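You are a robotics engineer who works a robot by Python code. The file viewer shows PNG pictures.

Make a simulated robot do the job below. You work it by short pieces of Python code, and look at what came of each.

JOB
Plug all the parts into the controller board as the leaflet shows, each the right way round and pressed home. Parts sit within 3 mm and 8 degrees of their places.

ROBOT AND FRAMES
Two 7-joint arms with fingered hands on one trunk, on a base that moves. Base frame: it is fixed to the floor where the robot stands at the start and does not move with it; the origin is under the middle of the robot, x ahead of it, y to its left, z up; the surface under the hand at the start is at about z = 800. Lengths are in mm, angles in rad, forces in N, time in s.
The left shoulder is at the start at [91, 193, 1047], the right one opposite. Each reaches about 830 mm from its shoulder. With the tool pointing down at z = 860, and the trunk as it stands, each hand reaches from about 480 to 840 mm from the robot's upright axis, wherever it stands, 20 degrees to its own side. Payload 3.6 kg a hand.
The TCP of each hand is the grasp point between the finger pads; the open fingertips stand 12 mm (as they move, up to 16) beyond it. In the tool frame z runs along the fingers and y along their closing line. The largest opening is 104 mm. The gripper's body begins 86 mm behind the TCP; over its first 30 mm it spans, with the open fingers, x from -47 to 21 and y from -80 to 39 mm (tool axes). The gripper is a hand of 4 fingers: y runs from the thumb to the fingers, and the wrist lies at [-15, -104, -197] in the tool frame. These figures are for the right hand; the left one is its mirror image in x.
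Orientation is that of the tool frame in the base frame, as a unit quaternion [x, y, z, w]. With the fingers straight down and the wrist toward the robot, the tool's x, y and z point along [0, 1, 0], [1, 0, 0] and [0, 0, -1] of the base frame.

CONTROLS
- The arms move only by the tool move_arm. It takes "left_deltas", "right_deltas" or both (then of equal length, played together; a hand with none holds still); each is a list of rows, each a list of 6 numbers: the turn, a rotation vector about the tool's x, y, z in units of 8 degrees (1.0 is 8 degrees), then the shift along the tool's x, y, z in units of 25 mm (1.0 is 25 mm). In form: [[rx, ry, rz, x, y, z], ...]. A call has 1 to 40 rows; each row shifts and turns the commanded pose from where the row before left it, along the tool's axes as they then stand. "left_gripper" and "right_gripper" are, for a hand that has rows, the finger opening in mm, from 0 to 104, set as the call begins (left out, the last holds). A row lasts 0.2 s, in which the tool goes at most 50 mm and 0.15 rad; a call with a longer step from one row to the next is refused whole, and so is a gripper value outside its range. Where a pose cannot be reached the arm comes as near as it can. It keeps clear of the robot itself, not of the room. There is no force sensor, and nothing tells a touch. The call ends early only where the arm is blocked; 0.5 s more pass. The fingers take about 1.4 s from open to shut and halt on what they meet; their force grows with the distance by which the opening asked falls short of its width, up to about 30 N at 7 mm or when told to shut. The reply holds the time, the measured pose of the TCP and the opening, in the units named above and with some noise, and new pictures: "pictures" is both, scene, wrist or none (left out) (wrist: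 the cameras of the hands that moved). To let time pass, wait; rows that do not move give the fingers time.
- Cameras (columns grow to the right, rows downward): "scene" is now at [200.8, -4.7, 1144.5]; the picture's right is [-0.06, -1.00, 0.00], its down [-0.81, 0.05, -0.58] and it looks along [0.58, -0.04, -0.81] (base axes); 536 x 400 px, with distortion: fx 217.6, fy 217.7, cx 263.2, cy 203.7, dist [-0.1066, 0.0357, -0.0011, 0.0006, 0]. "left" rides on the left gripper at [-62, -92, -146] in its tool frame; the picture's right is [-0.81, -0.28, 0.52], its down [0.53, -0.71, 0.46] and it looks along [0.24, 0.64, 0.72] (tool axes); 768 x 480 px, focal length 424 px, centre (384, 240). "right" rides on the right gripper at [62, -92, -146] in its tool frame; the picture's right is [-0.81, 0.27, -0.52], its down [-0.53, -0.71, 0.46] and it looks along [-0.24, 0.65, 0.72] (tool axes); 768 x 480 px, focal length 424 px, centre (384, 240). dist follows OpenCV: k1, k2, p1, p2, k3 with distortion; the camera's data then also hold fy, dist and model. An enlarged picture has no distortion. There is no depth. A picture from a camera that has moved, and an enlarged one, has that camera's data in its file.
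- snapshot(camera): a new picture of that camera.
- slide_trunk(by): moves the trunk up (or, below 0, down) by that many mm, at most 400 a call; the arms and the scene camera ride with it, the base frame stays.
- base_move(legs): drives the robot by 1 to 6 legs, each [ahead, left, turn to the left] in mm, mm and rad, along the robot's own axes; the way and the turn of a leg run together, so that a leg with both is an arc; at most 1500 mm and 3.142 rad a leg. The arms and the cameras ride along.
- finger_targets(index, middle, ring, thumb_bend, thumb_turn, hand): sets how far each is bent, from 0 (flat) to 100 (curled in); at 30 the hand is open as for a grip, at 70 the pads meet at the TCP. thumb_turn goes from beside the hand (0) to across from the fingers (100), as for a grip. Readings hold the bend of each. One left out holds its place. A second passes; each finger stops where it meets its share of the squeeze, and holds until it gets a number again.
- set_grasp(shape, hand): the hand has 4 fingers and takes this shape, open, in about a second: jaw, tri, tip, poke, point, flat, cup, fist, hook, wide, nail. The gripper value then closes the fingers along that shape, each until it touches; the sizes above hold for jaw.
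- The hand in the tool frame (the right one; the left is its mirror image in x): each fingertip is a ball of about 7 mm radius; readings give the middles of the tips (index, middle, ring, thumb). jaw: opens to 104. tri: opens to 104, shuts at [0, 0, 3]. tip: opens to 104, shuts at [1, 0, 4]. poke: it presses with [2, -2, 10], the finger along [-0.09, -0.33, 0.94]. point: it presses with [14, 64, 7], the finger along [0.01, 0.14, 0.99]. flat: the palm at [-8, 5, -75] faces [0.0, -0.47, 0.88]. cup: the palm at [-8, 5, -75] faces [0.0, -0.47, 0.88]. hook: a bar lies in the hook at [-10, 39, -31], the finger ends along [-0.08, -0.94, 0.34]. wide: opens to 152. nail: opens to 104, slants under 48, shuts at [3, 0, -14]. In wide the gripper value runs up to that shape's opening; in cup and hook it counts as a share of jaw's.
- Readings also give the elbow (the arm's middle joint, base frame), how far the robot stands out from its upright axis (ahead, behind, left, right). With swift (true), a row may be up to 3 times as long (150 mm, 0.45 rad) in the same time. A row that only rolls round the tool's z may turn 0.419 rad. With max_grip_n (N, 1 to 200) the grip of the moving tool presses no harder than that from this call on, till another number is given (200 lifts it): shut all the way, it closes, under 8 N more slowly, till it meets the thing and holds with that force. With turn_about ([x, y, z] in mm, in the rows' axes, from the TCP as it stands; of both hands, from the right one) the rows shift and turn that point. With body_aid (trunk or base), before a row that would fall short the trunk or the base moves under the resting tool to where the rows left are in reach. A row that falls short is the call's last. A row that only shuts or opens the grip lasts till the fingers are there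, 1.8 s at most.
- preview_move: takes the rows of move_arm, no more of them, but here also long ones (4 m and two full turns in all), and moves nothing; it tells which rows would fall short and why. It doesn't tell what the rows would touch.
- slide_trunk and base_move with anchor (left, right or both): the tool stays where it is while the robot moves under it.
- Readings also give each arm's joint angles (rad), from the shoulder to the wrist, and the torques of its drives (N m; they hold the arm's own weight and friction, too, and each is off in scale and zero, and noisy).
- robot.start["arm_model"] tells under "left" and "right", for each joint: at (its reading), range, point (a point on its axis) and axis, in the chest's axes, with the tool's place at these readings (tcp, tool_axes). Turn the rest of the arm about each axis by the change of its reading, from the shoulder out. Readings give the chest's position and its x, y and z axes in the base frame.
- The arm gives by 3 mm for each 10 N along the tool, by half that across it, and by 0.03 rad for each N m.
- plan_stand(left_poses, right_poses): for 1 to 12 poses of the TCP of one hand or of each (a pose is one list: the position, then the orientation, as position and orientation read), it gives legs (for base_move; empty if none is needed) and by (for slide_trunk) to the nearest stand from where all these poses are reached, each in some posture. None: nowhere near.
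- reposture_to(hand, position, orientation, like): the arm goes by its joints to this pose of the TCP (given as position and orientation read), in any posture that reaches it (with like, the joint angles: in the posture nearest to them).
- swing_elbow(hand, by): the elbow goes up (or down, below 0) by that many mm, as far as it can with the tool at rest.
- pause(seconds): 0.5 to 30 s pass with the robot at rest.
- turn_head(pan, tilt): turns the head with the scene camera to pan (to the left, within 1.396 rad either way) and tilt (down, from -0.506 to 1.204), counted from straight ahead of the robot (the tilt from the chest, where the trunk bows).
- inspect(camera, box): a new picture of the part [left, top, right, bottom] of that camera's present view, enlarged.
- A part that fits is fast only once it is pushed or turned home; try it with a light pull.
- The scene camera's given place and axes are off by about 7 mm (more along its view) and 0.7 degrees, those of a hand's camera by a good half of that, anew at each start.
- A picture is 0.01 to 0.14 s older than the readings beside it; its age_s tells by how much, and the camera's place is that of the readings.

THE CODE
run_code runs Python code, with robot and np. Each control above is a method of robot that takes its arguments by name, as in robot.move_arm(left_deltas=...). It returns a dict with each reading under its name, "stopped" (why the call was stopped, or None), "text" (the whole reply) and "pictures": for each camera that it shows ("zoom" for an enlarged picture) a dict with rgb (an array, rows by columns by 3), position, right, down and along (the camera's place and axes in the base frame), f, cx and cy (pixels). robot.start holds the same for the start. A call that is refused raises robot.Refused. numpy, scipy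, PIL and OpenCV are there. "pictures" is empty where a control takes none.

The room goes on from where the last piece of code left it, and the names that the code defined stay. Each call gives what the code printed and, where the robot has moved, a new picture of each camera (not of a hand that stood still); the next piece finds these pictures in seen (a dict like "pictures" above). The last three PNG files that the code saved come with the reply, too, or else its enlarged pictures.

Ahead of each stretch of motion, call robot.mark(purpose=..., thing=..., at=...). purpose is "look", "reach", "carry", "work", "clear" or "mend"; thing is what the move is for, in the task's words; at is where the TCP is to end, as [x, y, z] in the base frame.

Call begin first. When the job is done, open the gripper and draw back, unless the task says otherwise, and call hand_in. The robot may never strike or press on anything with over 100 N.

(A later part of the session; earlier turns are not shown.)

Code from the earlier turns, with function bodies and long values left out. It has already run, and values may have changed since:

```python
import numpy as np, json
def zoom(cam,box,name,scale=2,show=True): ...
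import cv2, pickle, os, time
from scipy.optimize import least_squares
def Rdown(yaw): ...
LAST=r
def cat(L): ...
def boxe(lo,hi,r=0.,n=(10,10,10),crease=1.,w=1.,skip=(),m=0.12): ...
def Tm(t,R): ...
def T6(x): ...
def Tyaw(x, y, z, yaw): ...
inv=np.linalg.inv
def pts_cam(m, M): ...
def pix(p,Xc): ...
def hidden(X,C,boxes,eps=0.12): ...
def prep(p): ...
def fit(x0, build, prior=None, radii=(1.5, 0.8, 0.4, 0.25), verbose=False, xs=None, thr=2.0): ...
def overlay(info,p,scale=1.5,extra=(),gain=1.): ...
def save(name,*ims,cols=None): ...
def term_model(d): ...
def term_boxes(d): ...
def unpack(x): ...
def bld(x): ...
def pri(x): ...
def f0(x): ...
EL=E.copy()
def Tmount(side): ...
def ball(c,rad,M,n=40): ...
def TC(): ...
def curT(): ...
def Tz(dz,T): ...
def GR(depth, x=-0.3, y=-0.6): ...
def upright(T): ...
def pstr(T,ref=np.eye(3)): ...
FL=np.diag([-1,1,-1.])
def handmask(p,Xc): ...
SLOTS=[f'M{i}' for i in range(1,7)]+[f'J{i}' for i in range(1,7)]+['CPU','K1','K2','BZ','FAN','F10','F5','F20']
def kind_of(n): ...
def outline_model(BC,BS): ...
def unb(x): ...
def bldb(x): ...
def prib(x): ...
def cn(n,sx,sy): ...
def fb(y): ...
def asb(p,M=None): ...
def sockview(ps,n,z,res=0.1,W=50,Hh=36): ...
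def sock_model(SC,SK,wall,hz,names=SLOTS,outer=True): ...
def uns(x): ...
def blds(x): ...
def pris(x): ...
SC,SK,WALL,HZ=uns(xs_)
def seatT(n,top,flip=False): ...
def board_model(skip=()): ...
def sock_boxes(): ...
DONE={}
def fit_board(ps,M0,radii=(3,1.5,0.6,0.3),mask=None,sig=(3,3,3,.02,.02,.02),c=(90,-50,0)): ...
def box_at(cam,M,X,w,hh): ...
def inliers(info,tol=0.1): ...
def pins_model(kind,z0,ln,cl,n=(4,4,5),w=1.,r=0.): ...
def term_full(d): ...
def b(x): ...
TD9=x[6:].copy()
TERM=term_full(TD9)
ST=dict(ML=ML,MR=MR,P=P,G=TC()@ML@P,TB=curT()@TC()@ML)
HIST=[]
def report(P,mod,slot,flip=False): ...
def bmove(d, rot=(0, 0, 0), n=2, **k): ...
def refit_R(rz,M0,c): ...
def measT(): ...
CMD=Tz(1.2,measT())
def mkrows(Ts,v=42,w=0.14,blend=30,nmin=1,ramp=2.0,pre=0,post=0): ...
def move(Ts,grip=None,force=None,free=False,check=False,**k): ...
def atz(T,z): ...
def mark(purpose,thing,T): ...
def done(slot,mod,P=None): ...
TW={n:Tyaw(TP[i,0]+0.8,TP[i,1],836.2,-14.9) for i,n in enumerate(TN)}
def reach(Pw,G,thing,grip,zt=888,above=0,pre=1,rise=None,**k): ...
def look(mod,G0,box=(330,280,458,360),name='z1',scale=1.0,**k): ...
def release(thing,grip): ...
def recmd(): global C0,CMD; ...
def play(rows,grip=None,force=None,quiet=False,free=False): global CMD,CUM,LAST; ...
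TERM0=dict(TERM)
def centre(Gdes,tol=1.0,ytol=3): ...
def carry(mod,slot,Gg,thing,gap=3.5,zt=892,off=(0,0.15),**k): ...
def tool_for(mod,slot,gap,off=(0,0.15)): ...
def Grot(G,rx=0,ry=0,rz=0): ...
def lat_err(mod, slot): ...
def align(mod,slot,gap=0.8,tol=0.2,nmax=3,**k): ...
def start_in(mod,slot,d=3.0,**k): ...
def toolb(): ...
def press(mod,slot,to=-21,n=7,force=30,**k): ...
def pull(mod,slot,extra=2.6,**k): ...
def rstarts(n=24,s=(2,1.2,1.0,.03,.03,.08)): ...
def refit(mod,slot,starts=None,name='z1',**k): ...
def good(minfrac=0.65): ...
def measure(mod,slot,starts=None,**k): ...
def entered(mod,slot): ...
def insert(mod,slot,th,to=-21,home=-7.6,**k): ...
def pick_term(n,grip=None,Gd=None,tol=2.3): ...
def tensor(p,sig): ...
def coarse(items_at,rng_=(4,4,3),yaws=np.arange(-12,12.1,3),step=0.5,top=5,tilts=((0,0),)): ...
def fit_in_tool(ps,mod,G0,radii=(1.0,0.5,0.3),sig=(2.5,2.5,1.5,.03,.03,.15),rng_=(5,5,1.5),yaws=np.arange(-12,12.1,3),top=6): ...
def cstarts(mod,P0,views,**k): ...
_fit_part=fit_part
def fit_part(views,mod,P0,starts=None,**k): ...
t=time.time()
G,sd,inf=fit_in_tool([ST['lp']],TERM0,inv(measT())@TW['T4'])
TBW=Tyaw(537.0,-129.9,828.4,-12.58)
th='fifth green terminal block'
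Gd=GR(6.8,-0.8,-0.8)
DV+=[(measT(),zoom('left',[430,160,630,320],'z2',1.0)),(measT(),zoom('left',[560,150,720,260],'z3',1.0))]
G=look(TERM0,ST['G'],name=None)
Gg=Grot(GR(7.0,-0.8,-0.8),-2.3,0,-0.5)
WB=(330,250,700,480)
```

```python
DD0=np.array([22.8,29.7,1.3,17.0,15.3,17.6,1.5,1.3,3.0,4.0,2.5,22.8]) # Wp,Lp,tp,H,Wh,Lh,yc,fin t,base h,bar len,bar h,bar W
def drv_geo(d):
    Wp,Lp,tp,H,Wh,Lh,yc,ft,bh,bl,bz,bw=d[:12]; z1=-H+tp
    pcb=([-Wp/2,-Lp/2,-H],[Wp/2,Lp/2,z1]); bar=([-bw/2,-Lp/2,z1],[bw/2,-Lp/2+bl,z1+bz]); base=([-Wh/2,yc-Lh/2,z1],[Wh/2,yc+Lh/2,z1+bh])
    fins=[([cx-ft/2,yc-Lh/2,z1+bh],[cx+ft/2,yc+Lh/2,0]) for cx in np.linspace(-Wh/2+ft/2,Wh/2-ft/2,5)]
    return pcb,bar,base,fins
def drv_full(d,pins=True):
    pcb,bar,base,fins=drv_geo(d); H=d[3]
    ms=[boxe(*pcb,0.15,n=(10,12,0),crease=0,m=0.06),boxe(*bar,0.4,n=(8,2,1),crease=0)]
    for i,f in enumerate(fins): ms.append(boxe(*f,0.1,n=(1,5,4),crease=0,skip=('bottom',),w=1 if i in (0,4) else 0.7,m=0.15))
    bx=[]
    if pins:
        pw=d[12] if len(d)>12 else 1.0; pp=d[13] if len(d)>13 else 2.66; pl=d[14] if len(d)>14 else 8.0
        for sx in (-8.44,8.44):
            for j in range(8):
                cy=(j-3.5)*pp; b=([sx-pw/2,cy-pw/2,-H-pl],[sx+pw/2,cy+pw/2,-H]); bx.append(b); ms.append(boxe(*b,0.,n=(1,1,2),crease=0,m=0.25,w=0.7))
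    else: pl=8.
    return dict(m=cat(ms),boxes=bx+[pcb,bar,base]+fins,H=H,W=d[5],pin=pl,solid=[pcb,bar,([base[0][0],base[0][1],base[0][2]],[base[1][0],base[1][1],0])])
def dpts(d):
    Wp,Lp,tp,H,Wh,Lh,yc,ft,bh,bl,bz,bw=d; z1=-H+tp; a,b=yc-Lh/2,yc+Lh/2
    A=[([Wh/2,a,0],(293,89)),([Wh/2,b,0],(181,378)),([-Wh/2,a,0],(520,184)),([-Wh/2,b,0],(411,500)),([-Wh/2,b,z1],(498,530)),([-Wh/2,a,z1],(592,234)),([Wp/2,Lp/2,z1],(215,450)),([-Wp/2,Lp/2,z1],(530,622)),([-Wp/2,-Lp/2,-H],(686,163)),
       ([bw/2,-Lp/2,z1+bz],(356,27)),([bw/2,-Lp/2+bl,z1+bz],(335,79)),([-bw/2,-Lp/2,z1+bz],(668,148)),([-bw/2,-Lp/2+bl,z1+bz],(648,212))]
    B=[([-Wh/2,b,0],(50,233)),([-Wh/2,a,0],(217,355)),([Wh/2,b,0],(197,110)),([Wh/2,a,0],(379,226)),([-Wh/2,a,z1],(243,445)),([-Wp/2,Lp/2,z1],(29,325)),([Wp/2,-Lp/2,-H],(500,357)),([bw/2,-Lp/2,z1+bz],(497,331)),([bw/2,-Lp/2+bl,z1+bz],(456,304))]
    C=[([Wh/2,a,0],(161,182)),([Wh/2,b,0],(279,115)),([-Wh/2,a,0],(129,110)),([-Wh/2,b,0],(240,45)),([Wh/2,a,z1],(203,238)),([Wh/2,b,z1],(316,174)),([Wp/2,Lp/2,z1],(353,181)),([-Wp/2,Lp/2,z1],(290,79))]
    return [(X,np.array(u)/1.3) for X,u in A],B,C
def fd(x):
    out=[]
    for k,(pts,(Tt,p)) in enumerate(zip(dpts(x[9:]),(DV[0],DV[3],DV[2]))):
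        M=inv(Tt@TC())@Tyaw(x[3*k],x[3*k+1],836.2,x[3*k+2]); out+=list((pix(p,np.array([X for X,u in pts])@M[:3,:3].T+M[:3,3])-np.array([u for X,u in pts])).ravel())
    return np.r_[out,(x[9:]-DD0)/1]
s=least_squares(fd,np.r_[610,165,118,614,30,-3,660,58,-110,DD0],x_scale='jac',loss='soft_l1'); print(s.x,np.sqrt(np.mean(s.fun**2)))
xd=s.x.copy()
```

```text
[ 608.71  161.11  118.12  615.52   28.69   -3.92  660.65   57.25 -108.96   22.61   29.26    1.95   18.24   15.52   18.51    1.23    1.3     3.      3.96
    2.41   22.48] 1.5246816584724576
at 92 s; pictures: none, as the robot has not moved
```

```python
DDa=np.r_[xd[9:],1.0,2.66,8.0]
# unknowns: Pa,Pb,Rb,T6 (x,y,yaw), ztop driver, 2 pose corrections, dims
def bd(x):
    Pa,Pb,Rb,Tt=x[:12].reshape(4,3); z=x[12]; zt=x[13]; N=x[14:26].reshape(2,6); mod=drv_full(x[26:]); out=[]
    for (T,p),k,parts in zip(DV,(0,0,1,1),([Pa],[Pb,Rb,Tt],[Pb,Rb,Tt],[Pb])):
        Ci=inv(T@TC()@T6(N[k])); MT=Ci@Tyaw(Tt[0],Tt[1],zt,Tt[2])
        for q in parts:
            if q is Tt: out.append(dict(p=p,m=TERM0['m'],M=MT))
            else: out.append(dict(p=p,m=mod['m'],boxes=mod['boxes'],M=Ci@Tyaw(q[0],q[1],z,q[2]),occ=[(inv(MT),[([-13,-9,-24],[13,9,0])])]))
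    return out
def pd(x):
    N=x[14:26].reshape(2,6); d=x[26:]
    return np.r_[N[:,:3].ravel()/0.7,N[:,3:].ravel()/0.001,(d-DDa)/np.r_[[0.6]*12,.15,.1,.1],((x[12]-d[3]-d[14])-(x[13]-TD9[2]-8.0))/0.15,(x[13]-835.4)/0.7]
x0=np.r_[xd[:9],*TW['T6'][:2,3],-14.9,836.2,835.4,np.zeros(12),DDa]
# seed the block and the second view by hand
def f1(x):
    out=[];its=bd(x); d=x[26:38]; A,B,C=dpts(d)
    for it,pts in ((its[0],A),(its[7],B),(its[5],C),(its[6],[([-7.74,0,.3],(232,307)),([7.74,0,.3],(337,245))]),(its[3],[([-7.74,0,.3],(420/1.3,406/1.3)),([7.74,0,.3],(582/1.3,311/1.3))]),
        (its[2],[([d[4]/2,d[6]-d[5]/2,0],(276/1.3,258/1.3)),([-d[4]/2,d[6]+d[5]/2,0],(374/1.3,66/1.3)),([d[0]/2,d[1]/2,-d[3]+d[2]],(534/1.3,256/1.3))]),(its[1],[([-d[0]/2,d[1]/2,-d[3]+d[2]],(733/1.3,258/1.3))])):
        M=it['M']; out+=list((pix(it['p'],np.array([X for X,u in pts])@M[:3,:3].T+M[:3,3])-np.array([u for X,u in pts])).ravel()/1.5)
    return np.r_[out,pd(x)]
s=least_squares(f1,x0,x_scale='jac',loss='soft_l1',max_nfev=20); print(s.x,np.sqrt(np.mean(s.fun**2)))
t=time.time(); xq,sd,inf=fit(s.x,bd,pd,radii=(0.5,0.35,0.25),verbose=True); print(time.time()-t,xq,sd[26:])
save('z1',*[overlay(inf,p,1,gain=1.5) for T,p in DV],cols=2)
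Pa_,Pb_,Rb_,Tt=xq[:12].reshape(4,3); print('Rb in T6',pstr(inv(Tyaw(Tt[0],Tt[1],xq[13],Tt[2]))@Tyaw(Rb_[0],Rb_[1],xq[12],Rb_[2])))
```

```text
[ 608.81  160.44  118.07  614.71   29.42   -3.98  659.59   57.82 -109.06  631.3    65.94  -15.24  837.23  835.19   -0.06   -0.54   -0.      0.      0.
   -0.     -0.05    0.38   -0.15    0.     -0.     -0.     22.47   29.03    1.79   17.95   15.45   18.43    1.26    1.3     3.      3.94    2.45   22.35
    1.      2.66    7.97] 0.8680778955866068
0.5 [112, 65, 101, 106, 105, 58, 106, 99] 0.7
0.35 [111, 65, 101, 106, 106, 69, 106, 99] 0.61
0.25 [110, 65, 101, 106, 106, 69, 106, 99] 0.57
13.079757928848267 [ 609.11  160.44  117.61  615.08   29.     -3.93  660.24   57.62 -108.37  631.48   65.77  -15.12  836.87  835.25   -0.22   -0.4    -0.03    0.      0.
   -0.      0.14    0.33   -0.07    0.     -0.     -0.     22.57   29.44    1.38   17.69   15.74   18.65    1.42    1.34    3.01    4.26    3.1    22.58
    1.04    2.67    7.95] [0.04 0.03 0.05 0.05 0.03 0.03 0.01 0.02 0.6  0.02 0.07 0.05 0.04 0.02 0.07]
Rb in T6 [ 0.36 29.89  1.62] rot [ -0.    -0.   -93.26]
at 92 s; pictures: z1.png
```

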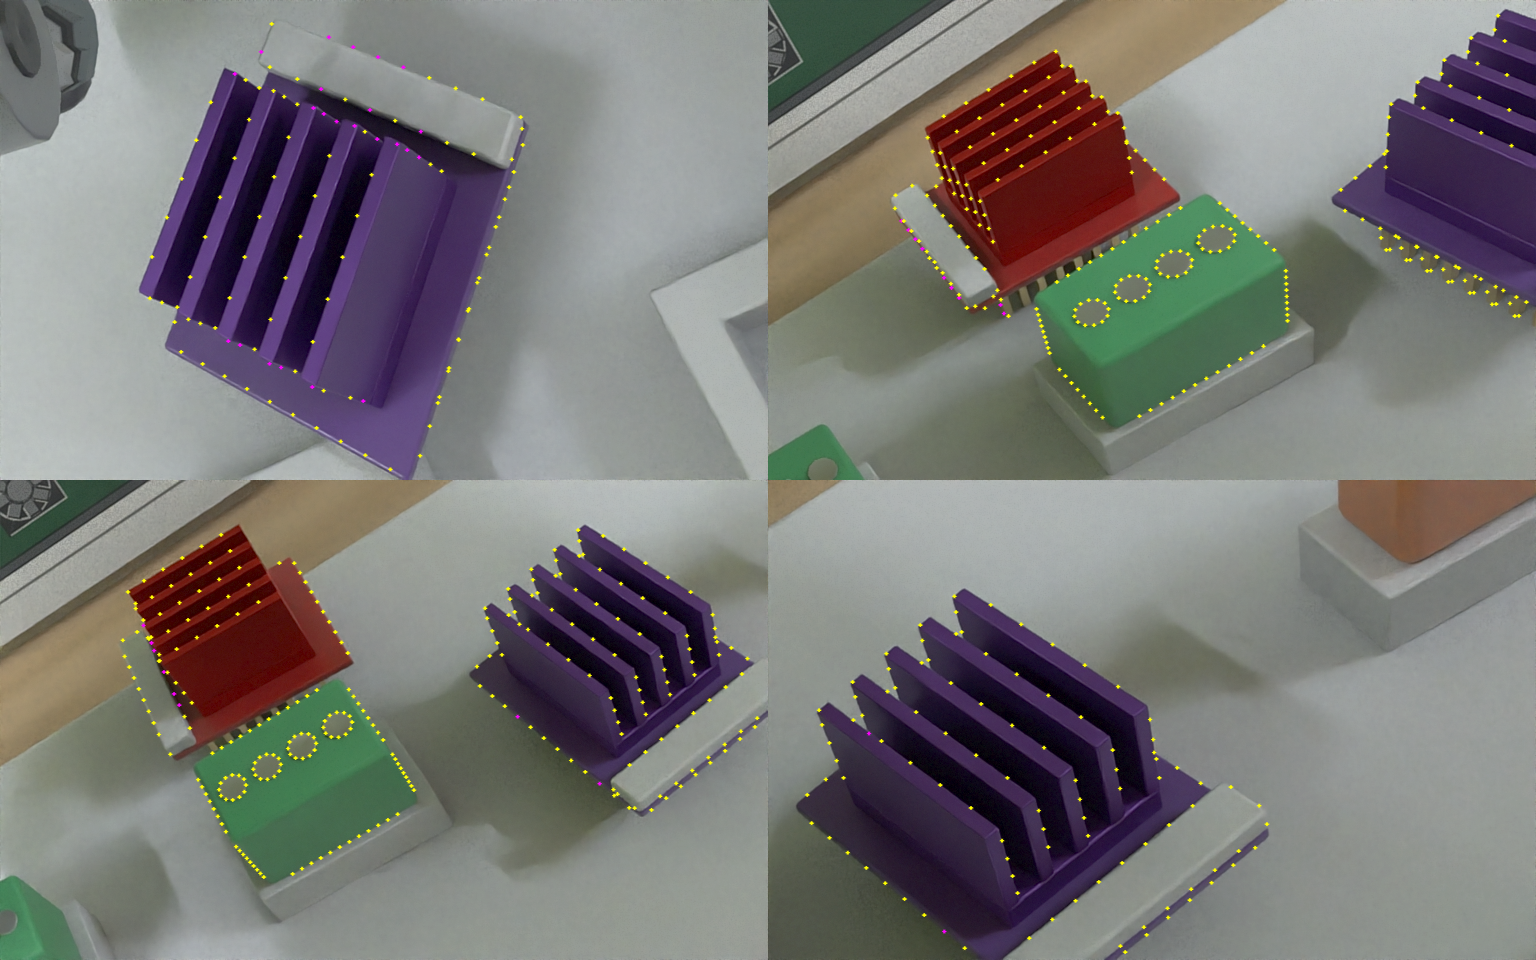

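```python
DD=xq[26:].copy(); DRV=drv_full(DD); DRV0=DRV
DW={n:Tyaw(q[0],q[1],xq[12],q[2]) for n,q in (('Pa',Pa_),('Pb',Pb_),('Rb',Rb_))}
TW['T6']=Tyaw(Tt[0],Tt[1],835.4,-14.9)
def GD(depth,x=-0.8,y=-0.6): return GR(depth,x,y-DD[6])
def done(slot,mod):
    c=SC[SLOTS.index(slot)]; o=np.array([c[0],c[1],HZ+mod['H']]); DONE[slot]=[(np.array(lo)+o,np.array(hi)+o) for lo,hi in mod.get('solid',mod['boxes'][2:])]
tgt=DW['Rb']@inv(GD(4.8)); print(pstr(tgt))
Ra_=atz(CMD,888); hi=atz(tgt,884)
rows=mkrows([(Ra_,22),(hi,26),tgt]); txt=robot.preview_move(left_deltas=rows)['text']; print(len(rows),txt)
if 'every row' in txt:
    done('M5',TERM); release('fifth green terminal block',32)
    reach(DW['Rb'],GD(4.8),'red driver that blocks the last terminal block',None,pre=0)
    print(LAST['text'])
    G=look(DRV,inv(measT())@DW['Rb'],box=(320,270,480,370),scale=1.3)
```

```text
[660.36  55.45 835.87] rot [177.69 -28.74   0.  ]
16 every row is in reach
left fingertips at the last pose, as now bent (base frame): [[657.0, 45.0, 831.0], [670.0, 54.0, 893.0], [686.0, 51.0, 900.0], [664.0, 66.0, 833.0]]
t 97.1 rows 16 stop None pos [661.   53.9 834.2] act-cmd [ 0.7 -1.6 -1.7] [0.01 0.12 0.01] w 31.4 tips [-0.5, 22.9, 3.7] [0.6, -23.9, 3.0] tq [16.15, 4.06, 4.99]
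time_s: 97.1
left_position: [661.7, 54.7, 834.9]
left_orientation: [0.987, -0.159, 0.0, 0.001]
left_gripper_width: 31.4
left_shape: tip
left_bend: [57.0, 93.0, 95.0, 57.0, 100.0]
left_fingertips: [[-0.5, 22.9, 3.7], [8.2, -4.0, -47.2], [24.5, -6.5, -56.2], [0.6, -23.9, 3.0]]
left_joint angles: [1.878, 0.803, -0.97, 0.974, 1.808, -1.578, -1.286]
left_joint torques: [16.15, 4.06, 4.99, 2.38, 0.61, 0.18, 0.19]
left_elbow: [451.1, 272.6, 994.1]
right_position: [363.7, -414.4, 821.9]
right_orientation: [0.711, 0.455, 0.316, -0.434]
right_gripper_width: 103.7
right_shape: jaw
right_bend: [30.0, 30.0, 30.0, 30.0, 97.0]
right_fingertips: [[5.8, 57.8, 3.1], [-11.1, 58.6, 3.4], [-27.8, 58.9, -0.4], [-0.4, -58.7, 1.8]]
right_joint angles: [1.356, 0.949, -0.593, 1.251, -1.114, 1.307, -2.866]
right_joint torques: [12.14, 7.64, 6.08, 2.64, 0.82, -0.25, -0.02]
right_elbow: [-1.6, -435.4, 919.2]
left joints allow a turn about the tool's z of: [0.524, -4.014]
trunk travel left (down, up): [-275.0, 261.0]
robot x, y, heading: [-16.2, 61.6, -0.474]
stands out: [655.0, 288.0, 502.0, 538.0]
chest position: [49.5, 30.3, 1060.2]
chest axes: [[0.7247, -0.3722, -0.5799], [0.4569, 0.8895, 0.0], [0.5158, -0.265, 0.8147]]
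head pan, tilt: [-0.061, 0.953]
 part in tool [-1.87 -6.17 -2.9 ] rot [-0.15  0.23  0.19] n [92] 0.46 inl 73.8 world [661.22  60.35 837.05] rot [ -0.18  -0.14 161.83]
at 97 s; pictures: scene, left, z1.png
```

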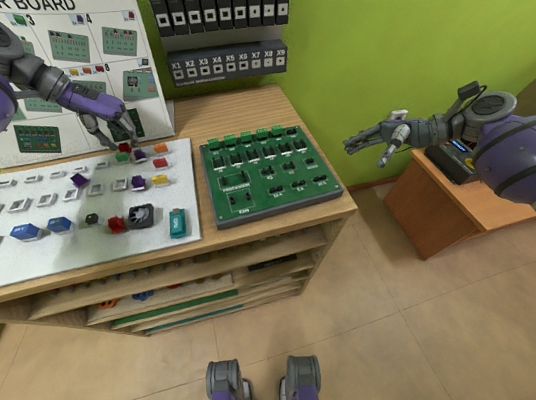

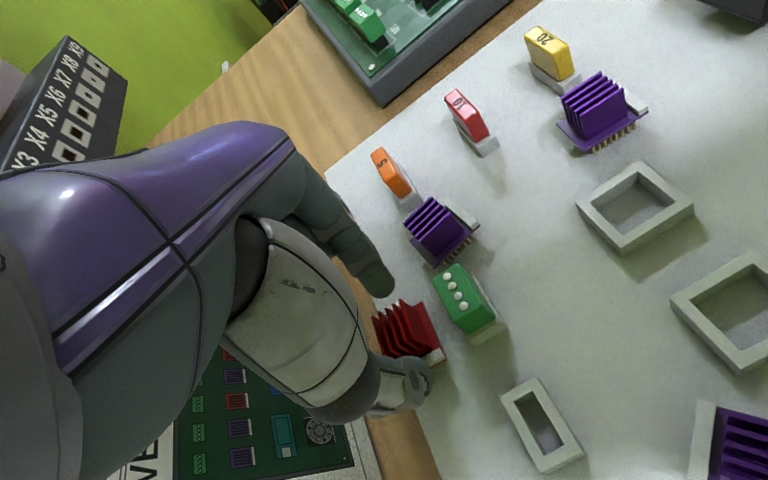

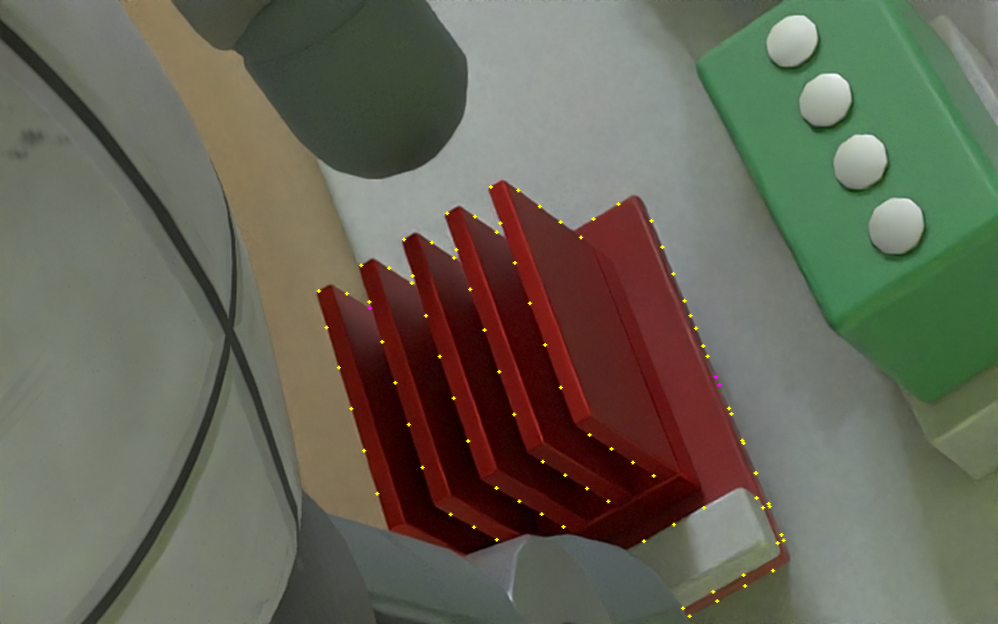

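```python
XV=[(measT(),zoom('left',[500,15,680,160],'a',show=False)),(measT(),zoom('left',[360,80,530,210],'a',show=False))]
TC0=TC(); EL[2]+=2.6; dT=TC()@inv(TC0); sh=Rdown(-14)@dT[:3,3]; print(sh)
for D_ in (TW,DW):
    for n in D_: D_[n][:3,3]+=sh
TBW[:3,3]+=sh; ST['G']=dT@ST['G']; print(pstr(ST['G'],FL))
def GD(depth,x=-0.6,y=0.0): return GR(depth,x,y-DD[6])
DB=(320,270,480,370)
centre(GD(5.3),tol=1.2); play([[0]*6],grip=0,force=6)
G=look(DRV,ST['G'],box=DB,scale=1.3)
```

```text
[ 1.78  0.21 -1.88]
[-1.24 -4.5  -1.01] rot [-0.15  0.23  0.19]
t 97.9 rows 2 stop None pos [661.1  57.  833.7] act-cmd [ 0.2 -1.2 -1.2] [-0.   -0.16  0.32] w 31.4 tips [-0.5, 22.9, 3.7] [0.6, -23.9, 3.0] tq [16.36, 3.17, 5.21]
t 99.4 rows 1 stop None pos [661.1  56.7 833.8] act-cmd [ 0.2 -1.5 -1.1] [-0.   -0.14  0.29] w 15.2 tips [-0.9, 11.0, 4.4] [-0.4, -16.7, 2.4] tq [16.07, 3.65, 5.05]
 part in tool [ 0.19 -4.28 -0.84] rot [-0.38  0.55 -3.01] n [73] 0.93 inl 47.0 world [662.58  60.73 834.68] rot [ -0.98  -0.41 158.88]
at 99 s; pictures: scene, left, z1.png
```

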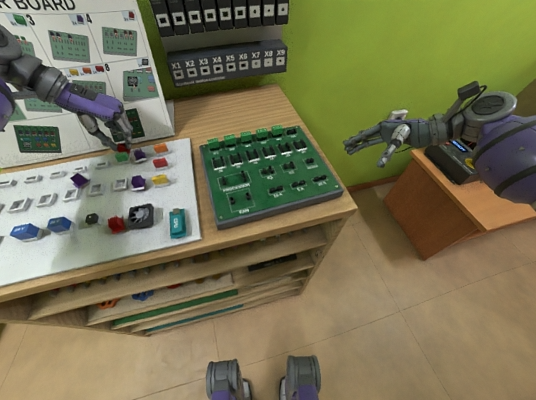

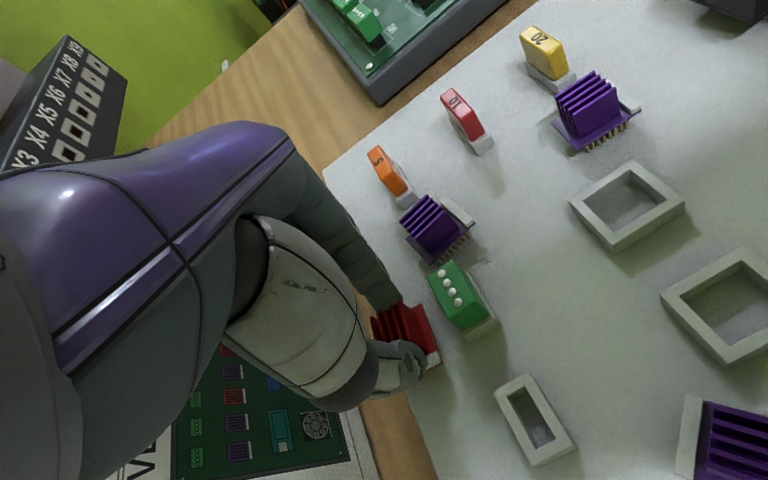

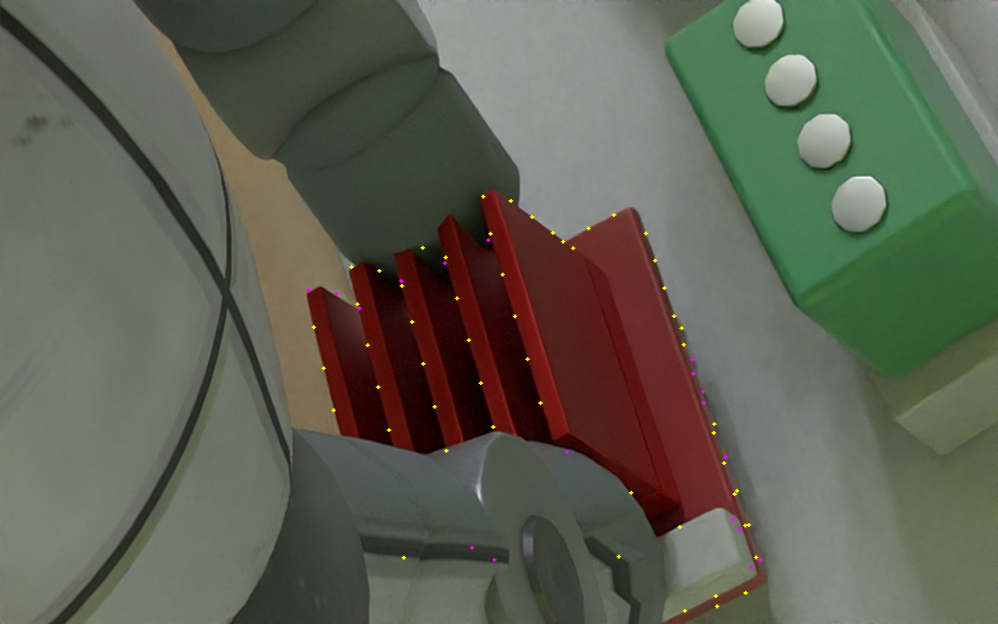

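```python
Gh=ST['G']; zpick=CMD[2,3]
dest=Tyaw(602,106,0,-13)@inv(Gh); dest=Tm([dest[0,3],dest[1,3],zpick-0.6],Rdown(np.degrees(np.arctan2(dest[1,1],dest[0,1])))); print(pstr(dest))
mark('carry','red driver, set aside on the mat',dest)
up=Tz(42,CMD); hi=Tz(40,dest)
move([(up,14),(hi,16),dest],check=True,v=30,free=False)
G=look(DRV,ST['G'],box=DB,scale=1.3)
```

```text
[606.18 105.06 834.32] rot [137.87 115.72   0.  ]
t 103.2 rows 17 stop None pos [606.2 105.4 834.8] act-cmd [-0.   0.3  0.5] [-0.01  0.   -0.03] w 15.6 tips [-0.9, 11.0, 4.4] [-0.4, -16.7, 2.4] tq [8.98, 5.79, 6.41]
 part in tool [ 0.08 -4.56 -1.01] rot [-0.3   0.05 -2.11] n [73] 0.68 inl 53.4 world [601.68 106.22 835.8 ] rot [  -0.19    0.3  -102.12]
at 103 s; pictures: scene, left, z1.png
```

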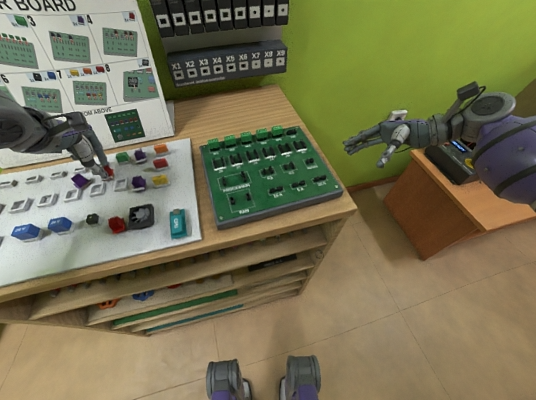

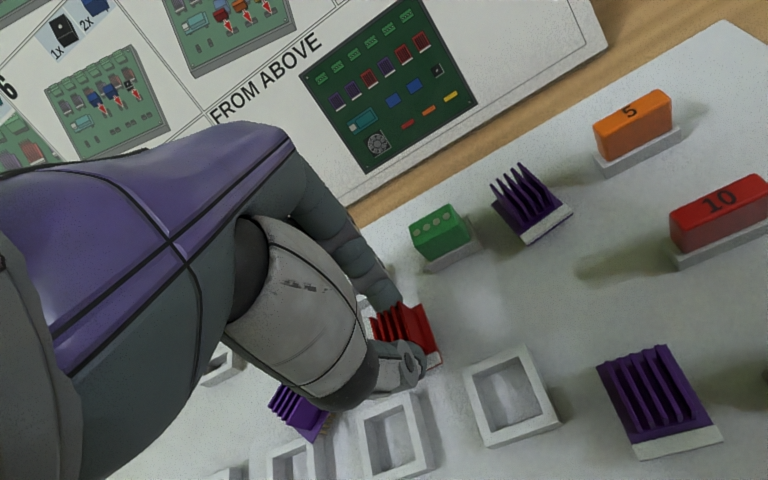

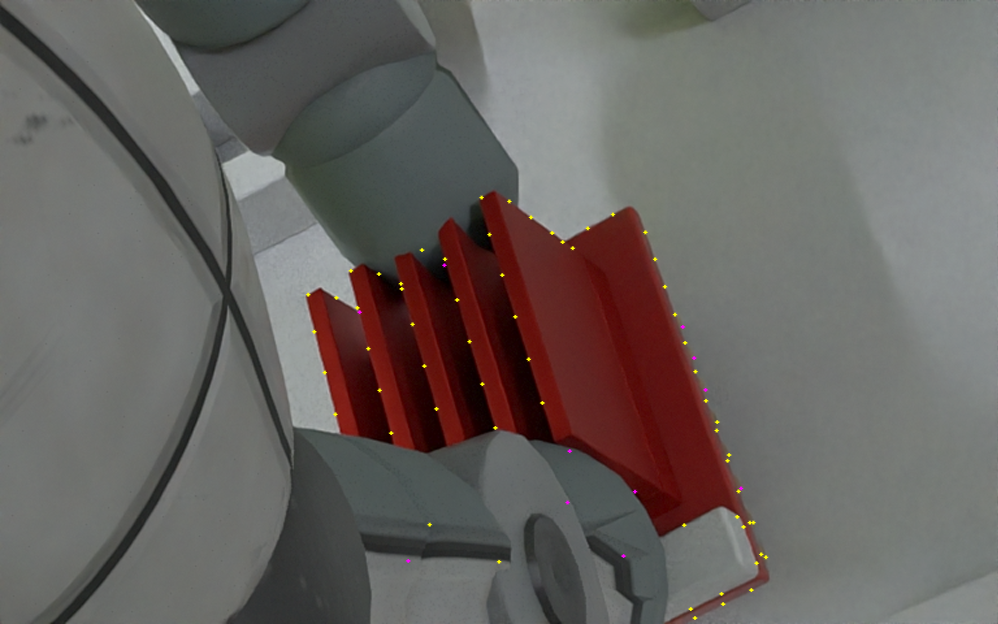

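```python
XV+=[(measT(),zoom('left',[580,330,740,470],'a',show=False)),(measT(),zoom('left',[575,80,703,185],'a',show=False)),(measT(),zoom('left',[640,165,768,280],'a',show=False))]
move([Tz(-1.2,CMD)],v=3,ramp=1)
release('red driver',31)
G=look(DRV,ST['G'],box=DB,name='z2'); DW['Rb']=upright(measT()@G)
th='sixth green terminal block'; Gd=GR(5.6,-0.5,0.0)
reach(TW['T6'],Gd,th,28,pre=0,zt=872,v=25)
G=look(TERM0,inv(measT())@TW['T6'],name='z1')
```

```text
t 103.7 rows 2 stop None pos [606.7 104.3 832.8] act-cmd [ 0.6 -0.8 -0.3] [-0.01 -0.18 -0.11] w 16.1 tips [-0.9, 11.0, 4.4] [-0.4, -16.7, 2.4] tq [9.35, 5.25, 6.14]
 part in tool [ 0.23 -4.73 -2.21] rot [-0.15  0.06 -2.21] n [87] 0.5 inl 68.4 world [602.94 105.75 835.14] rot [   0.04    0.16 -102.35]
t 107.0 rows 7 stop None pos [633.9  66.1 830. ] act-cmd [ 0.5 -0.4 -1.7] [ 0.04  0.02 -0.02] w 25.4 tips [0.3, 20.7, 3.8] [-0.1, -21.6, 3.1] tq [11.02, 5.16, 6.86]
 part in tool [-1.51 -0.89 -3.42] rot [-0.41  0.23 -0.1 ] n [89] 0.56 inl 81.4 world [632.62  64.86 833.47] rot [  -0.07    0.59 -105.02]
at 107 s; pictures: scene, left, z2.png, z1.png
```

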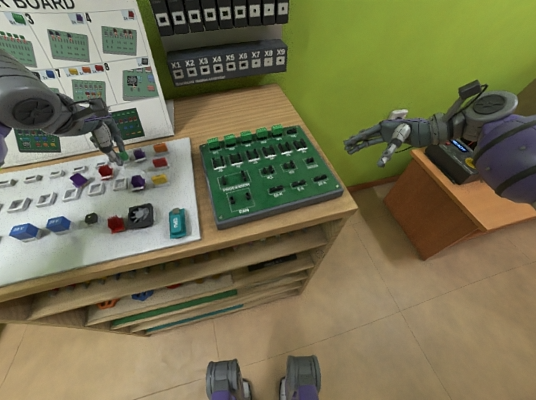

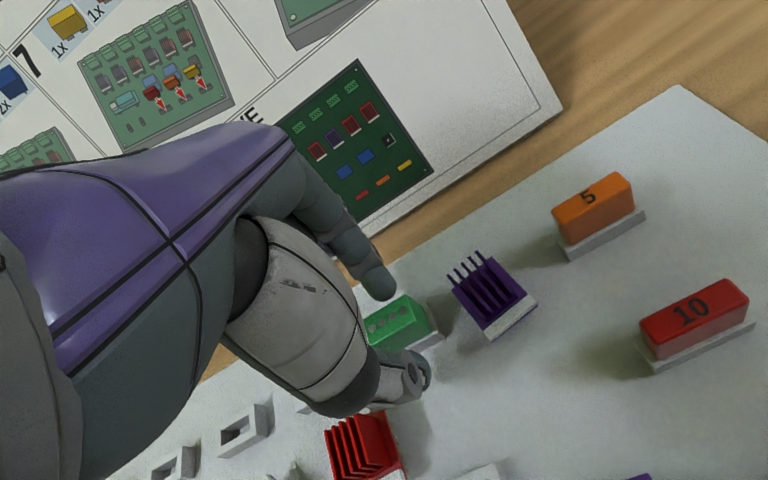

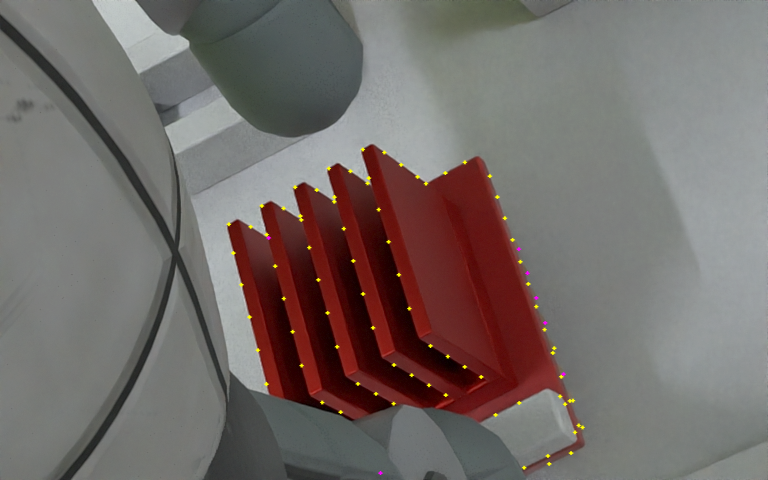

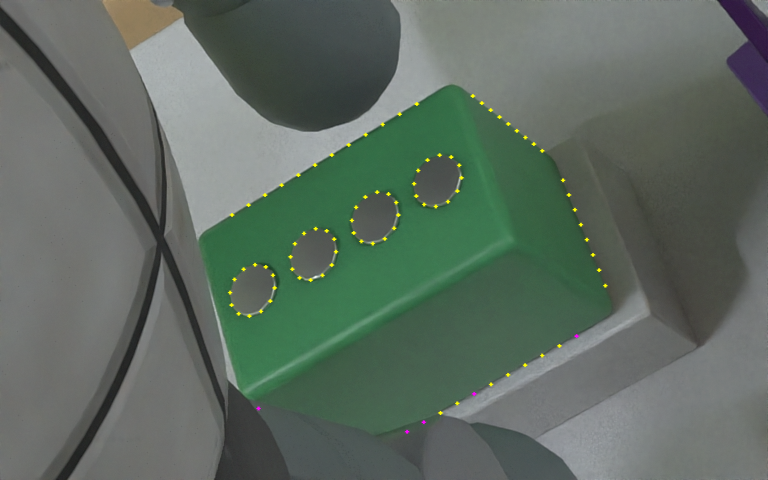

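```python
play([[0]*6],grip=0,force=7)
G=look(TERM0,ST['G'],name=None); assert 8<LAST['left_gripper_width']<15
Gg=Grot(GR(7.0,G[0,3]-0.5,G[1,3]),-2.3,0,0); Gg[2,3]=G[2,3]+0.3
carry(TERM,'M6',Gg,th+' to M6',gap=3.5,grip=0,force=12,zt=889)
WB=(290,290,594,480)
e=measure(TERM,'M6','grid',wbox=WB)
ok=insert(TERM,'M6',th,wbox=WB)
```

```text
t 108.5 rows 1 stop None pos [634.1  66.3 830.1] act-cmd [ 0.6 -0.1 -1.3] [ 0.06 -0.06  0.02] w 8.8 tips [-0.6, 10.1, 3.8] [-0.2, -13.9, 3.2] tq [11.34, 4.11, 6.72]
 part in tool [-2.1  -2.49 -4.14] rot [ 0.78  0.51 -0.63] n [79] 0.61 inl 69.2 world [631.19  64.87 834.19] rot [   1.08   -0.35 -105.52]
t 111.8 rows 14 stop None pos [ 503.6 -306.1  857.6] act-cmd [ 1.6  0.7 -0.5] [-0.12 -0.19  0.1 ] w 6.6 tips [-3.0, 9.0, 5.1] [-1.5, -14.6, 2.9] tq [16.99, -0.73, 5.98]
 L [153, 42] 0.61 R [88] 0.72 part [96, 122] 0.74 inl [179.4, 179.3, 179.2] | in tool [-2.58 -1.83 -2.65] rot [-2.08 -0.47 -2.63] | tool [180.     4.24  30.83] rot [-2.72 -0.21 -0.17]
 pin tips vs slots [[-0.69, 2.82, 1.48], [-0.7, 2.34, 1.6]] rot [ 0.64 -0.62 -2.47]
t 112.7 rows 2 stop None pos [ 500.4 -307.7  857.3] act-cmd [ 0.4 -0.6 -0.5] [0.01 0.04 0.03] w 6.7 tips [-4.1, 8.5, 4.9] [-1.6, -13.3, 2.7] tq [17.05, -1.16, 5.42]
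 L [159, 33] 0.62 R [86] 0.68 part [95, 118] 0.74 inl [176.8, 176.4, 176.3] | in tool [-3.66 -1.61 -2.7 ] rot [-2.44 -1.83 -3.81] | tool [180.92   1.33  31.77] rot [-1.96  0.51 -2.53]
 pin tips vs slots [[1.69, -0.21, 2.43], [1.68, -0.46, 2.68]] rot [-0.46 -1.3  -1.3 ]
t 113.5 rows 2 stop None pos [ 501.9 -306.3  857.4] act-cmd [ 1.4 -0.4  0.7] [-0.09 -0.02 -0.12] w 7.4 tips [-2.5, 9.3, 4.8] [-1.6, -13.3, 2.7] tq [16.92, 0.21, 5.78]
 L [166, 41] 0.76 R [82] 0.69 part [96, 118] 0.76 inl [174.7, 174.6, 174.6] | in tool [-3.09 -1.47 -2.49] rot [-2.05 -0.99 -0.67] | tool [180.25   1.53  30.75] rot [-2.45  1.76 -3.75]
 pin tips vs slots [[-0.32, 0.21, 1.26], [-0.34, 0.81, 1.12]] rot [0.42 0.71 3.09]
t 114.3 rows 2 stop None pos [ 500.5 -307.3  856.7] act-cmd [ 0.1 -1.3  0.5] [ 0.03 -0.3  -0.04] w 7.8 tips [-1.3, 9.9, 4.1] [-3.6, -13.8, 3.0] tq [17.87, -0.07, 5.51]
 L [153, 33] 0.63 R [79] 0.47 part [84, 115] 0.74 inl [159.5, 159.5, 159.2] | in tool [-3.56 -2.05 -2.82] rot [ 0.32 -1.2  11.97] | tool [180.38   1.03  29.94] rot [-2.24  1.04 -0.76]
 pin tips vs slots [[0.62, -0.74, 0.73], [0.34, 1.7, 0.86]] rot [ 2.67 -0.39 12.71]
not aligned
at 114 s; pictures: scene, left, z1.png
```

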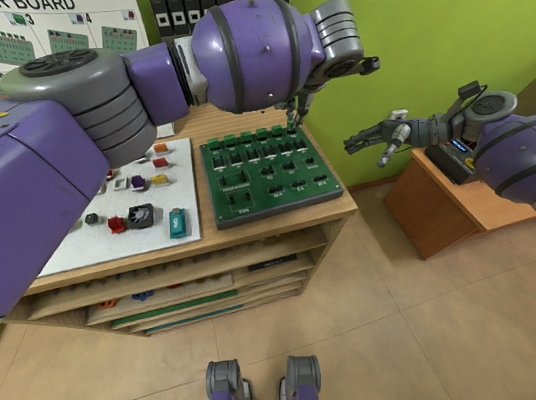

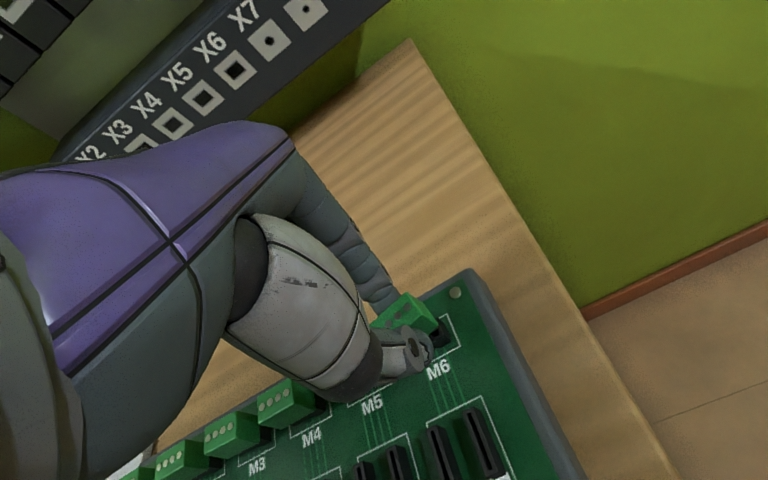

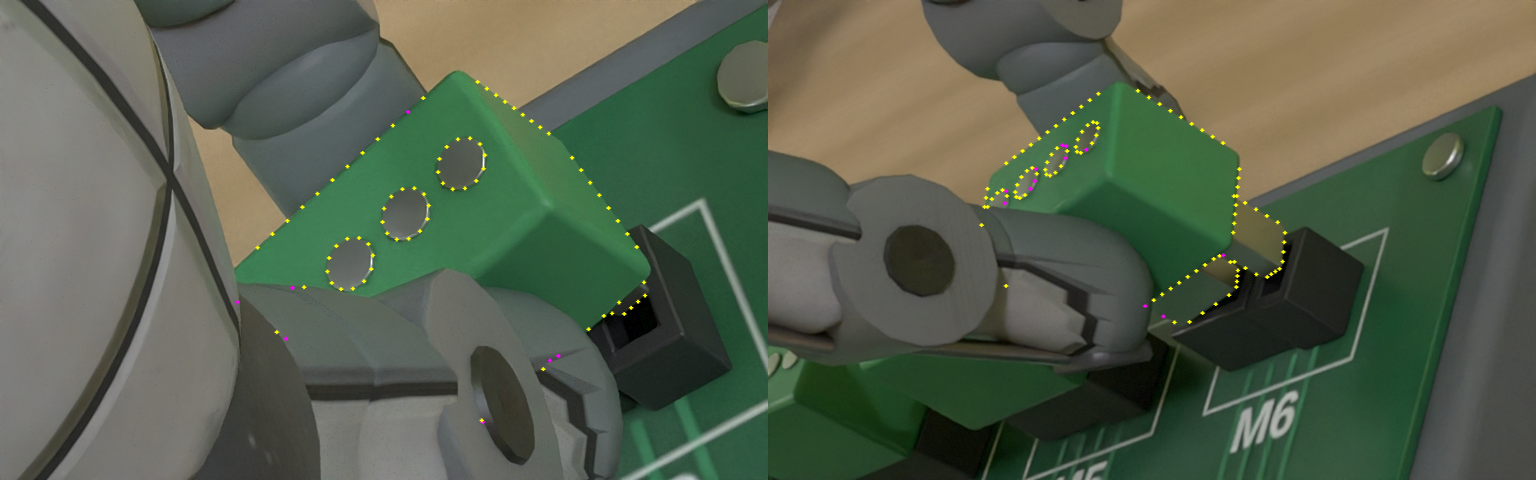

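```python
def wait(s):
    global LAST
    r=robot.pause(seconds=s); LAST=r; print('t',r['time_s'],'w',r['left_gripper_width'],r['left_bend'],r['left_fingertips'][0],r['left_fingertips'][3])
wait(1.0)
e=measure(TERM,'M6','grid',wbox=WB)
```

```text
t 115.3 w 7.8 [67.0, 100.0, 100.0, 65.0, 100.0] [-1.0, 9.5, 4.3] [-2.0, -14.4, 3.7]
 L [162, 39] 0.72 R [77] 0.56 part [88, 121] 0.71 inl [172.9, 172.8, 172.7] | in tool [-2.45 -1.69 -2.86] rot [-0.8  -0.74  5.26] | tool [180.37   0.99  30.05] rot [-2.3   1.11 -0.73]
 pin tips vs slots [[-0.76, -0.46, 0.94], [-0.82, 0.7, 0.91]] rot [1.56 0.25 5.98]
at 115 s; pictures: scene, z1.png
```

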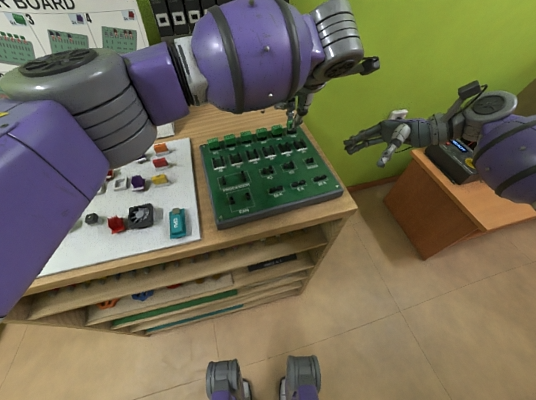

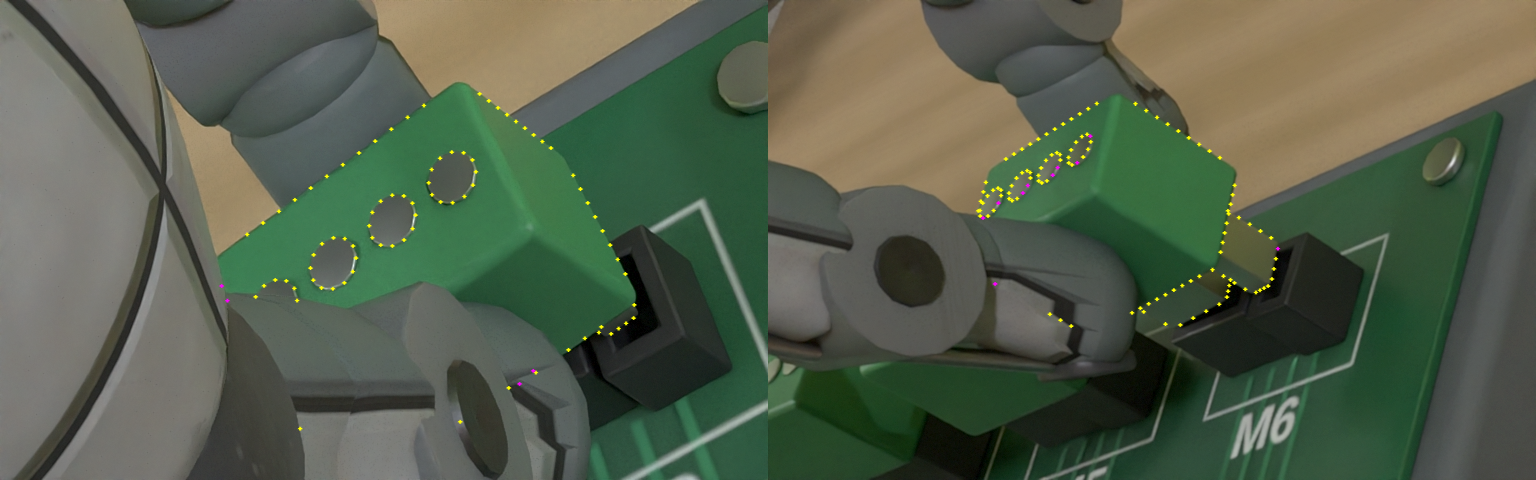

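```python
wait(1.0)
e=measure(TERM,'M6','grid',wbox=WB)
```

```text
t 116.3 w 7.2 [67.0, 100.0, 100.0, 65.0, 100.0] [-1.0, 8.9, 4.0] [-0.8, -15.4, 3.0]
 L [161, 37] 0.69 R [81] 0.63 part [89, 122] 0.75 inl [175.3, 174.9, 174.9] | in tool [-1.63 -2.1  -2.72] rot [-0.3  -0.   -1.27] | tool [180.44   0.92  30.01] rot [-2.29  1.09 -0.7 ]
 pin tips vs slots [[-1.84, -0.31, 0.84], [-1.85, -0.42, 0.63]] rot [ 1.98  1.11 -0.57]
at 116 s; pictures: scene, z1.png
```

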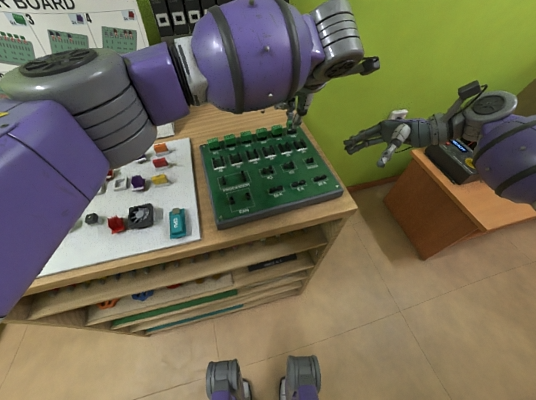

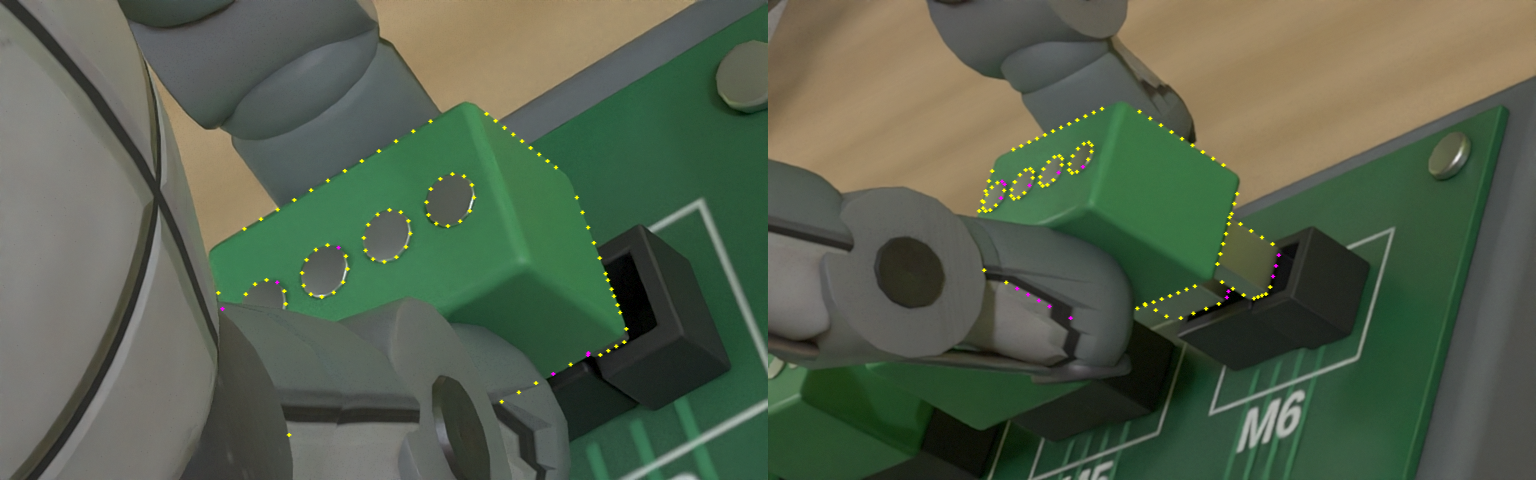

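```python
bmove([1.2,0.3,0.8],n=4,grip=0,force=20)
e=measure(TERM,'M6','grid',wbox=WB,show=False)
wait(0.7)
e=measure(TERM,'M6','grid',wbox=WB)
```

```text
t 117.4 rows 4 stop None pos [ 500.6 -307.8  858.1] act-cmd [ 0.2 -0.5  1.1] [-0.08 -0.23 -0.05] w 6.6 tips [-1.0, 8.9, 4.0] [0.3, -12.9, 3.2] tq [17.74, -0.87, 5.78]
 L [158, 38] 0.72 R [83] 0.61 part [88, 120] 0.72 inl [173.6, 173.6, 173.5] | in tool [-1.43 -1.42 -2.98] rot [-1.95  0.48 -3.41] | tool [181.8    1.47  30.83] rot [-2.24  1.04 -0.67]
 pin tips vs slots [[-0.89, 0.35, 1.98], [-0.9, -0.17, 1.67]] rot [ 0.26  1.58 -2.71]
t 118.1 w 6.6 [67.0, 100.0, 100.0, 65.0, 100.0] [-1.0, 8.9, 4.0] [0.3, -12.9, 3.2]
 L [159, 37] 0.67 R [83] 0.67 part [89, 117] 0.73 inl [173.0, 172.8, 172.7] | in tool [-1.4  -1.38 -2.91] rot [-1.97  0.47 -3.39] | tool [181.66   1.57  30.93] rot [-2.3   1.07 -0.71]
 pin tips vs slots [[-1.06, 0.51, 2.01], [-1.07, -0.01, 1.7]] rot [ 0.3   1.6  -2.66]
at 118 s; pictures: scene, z1.png
```

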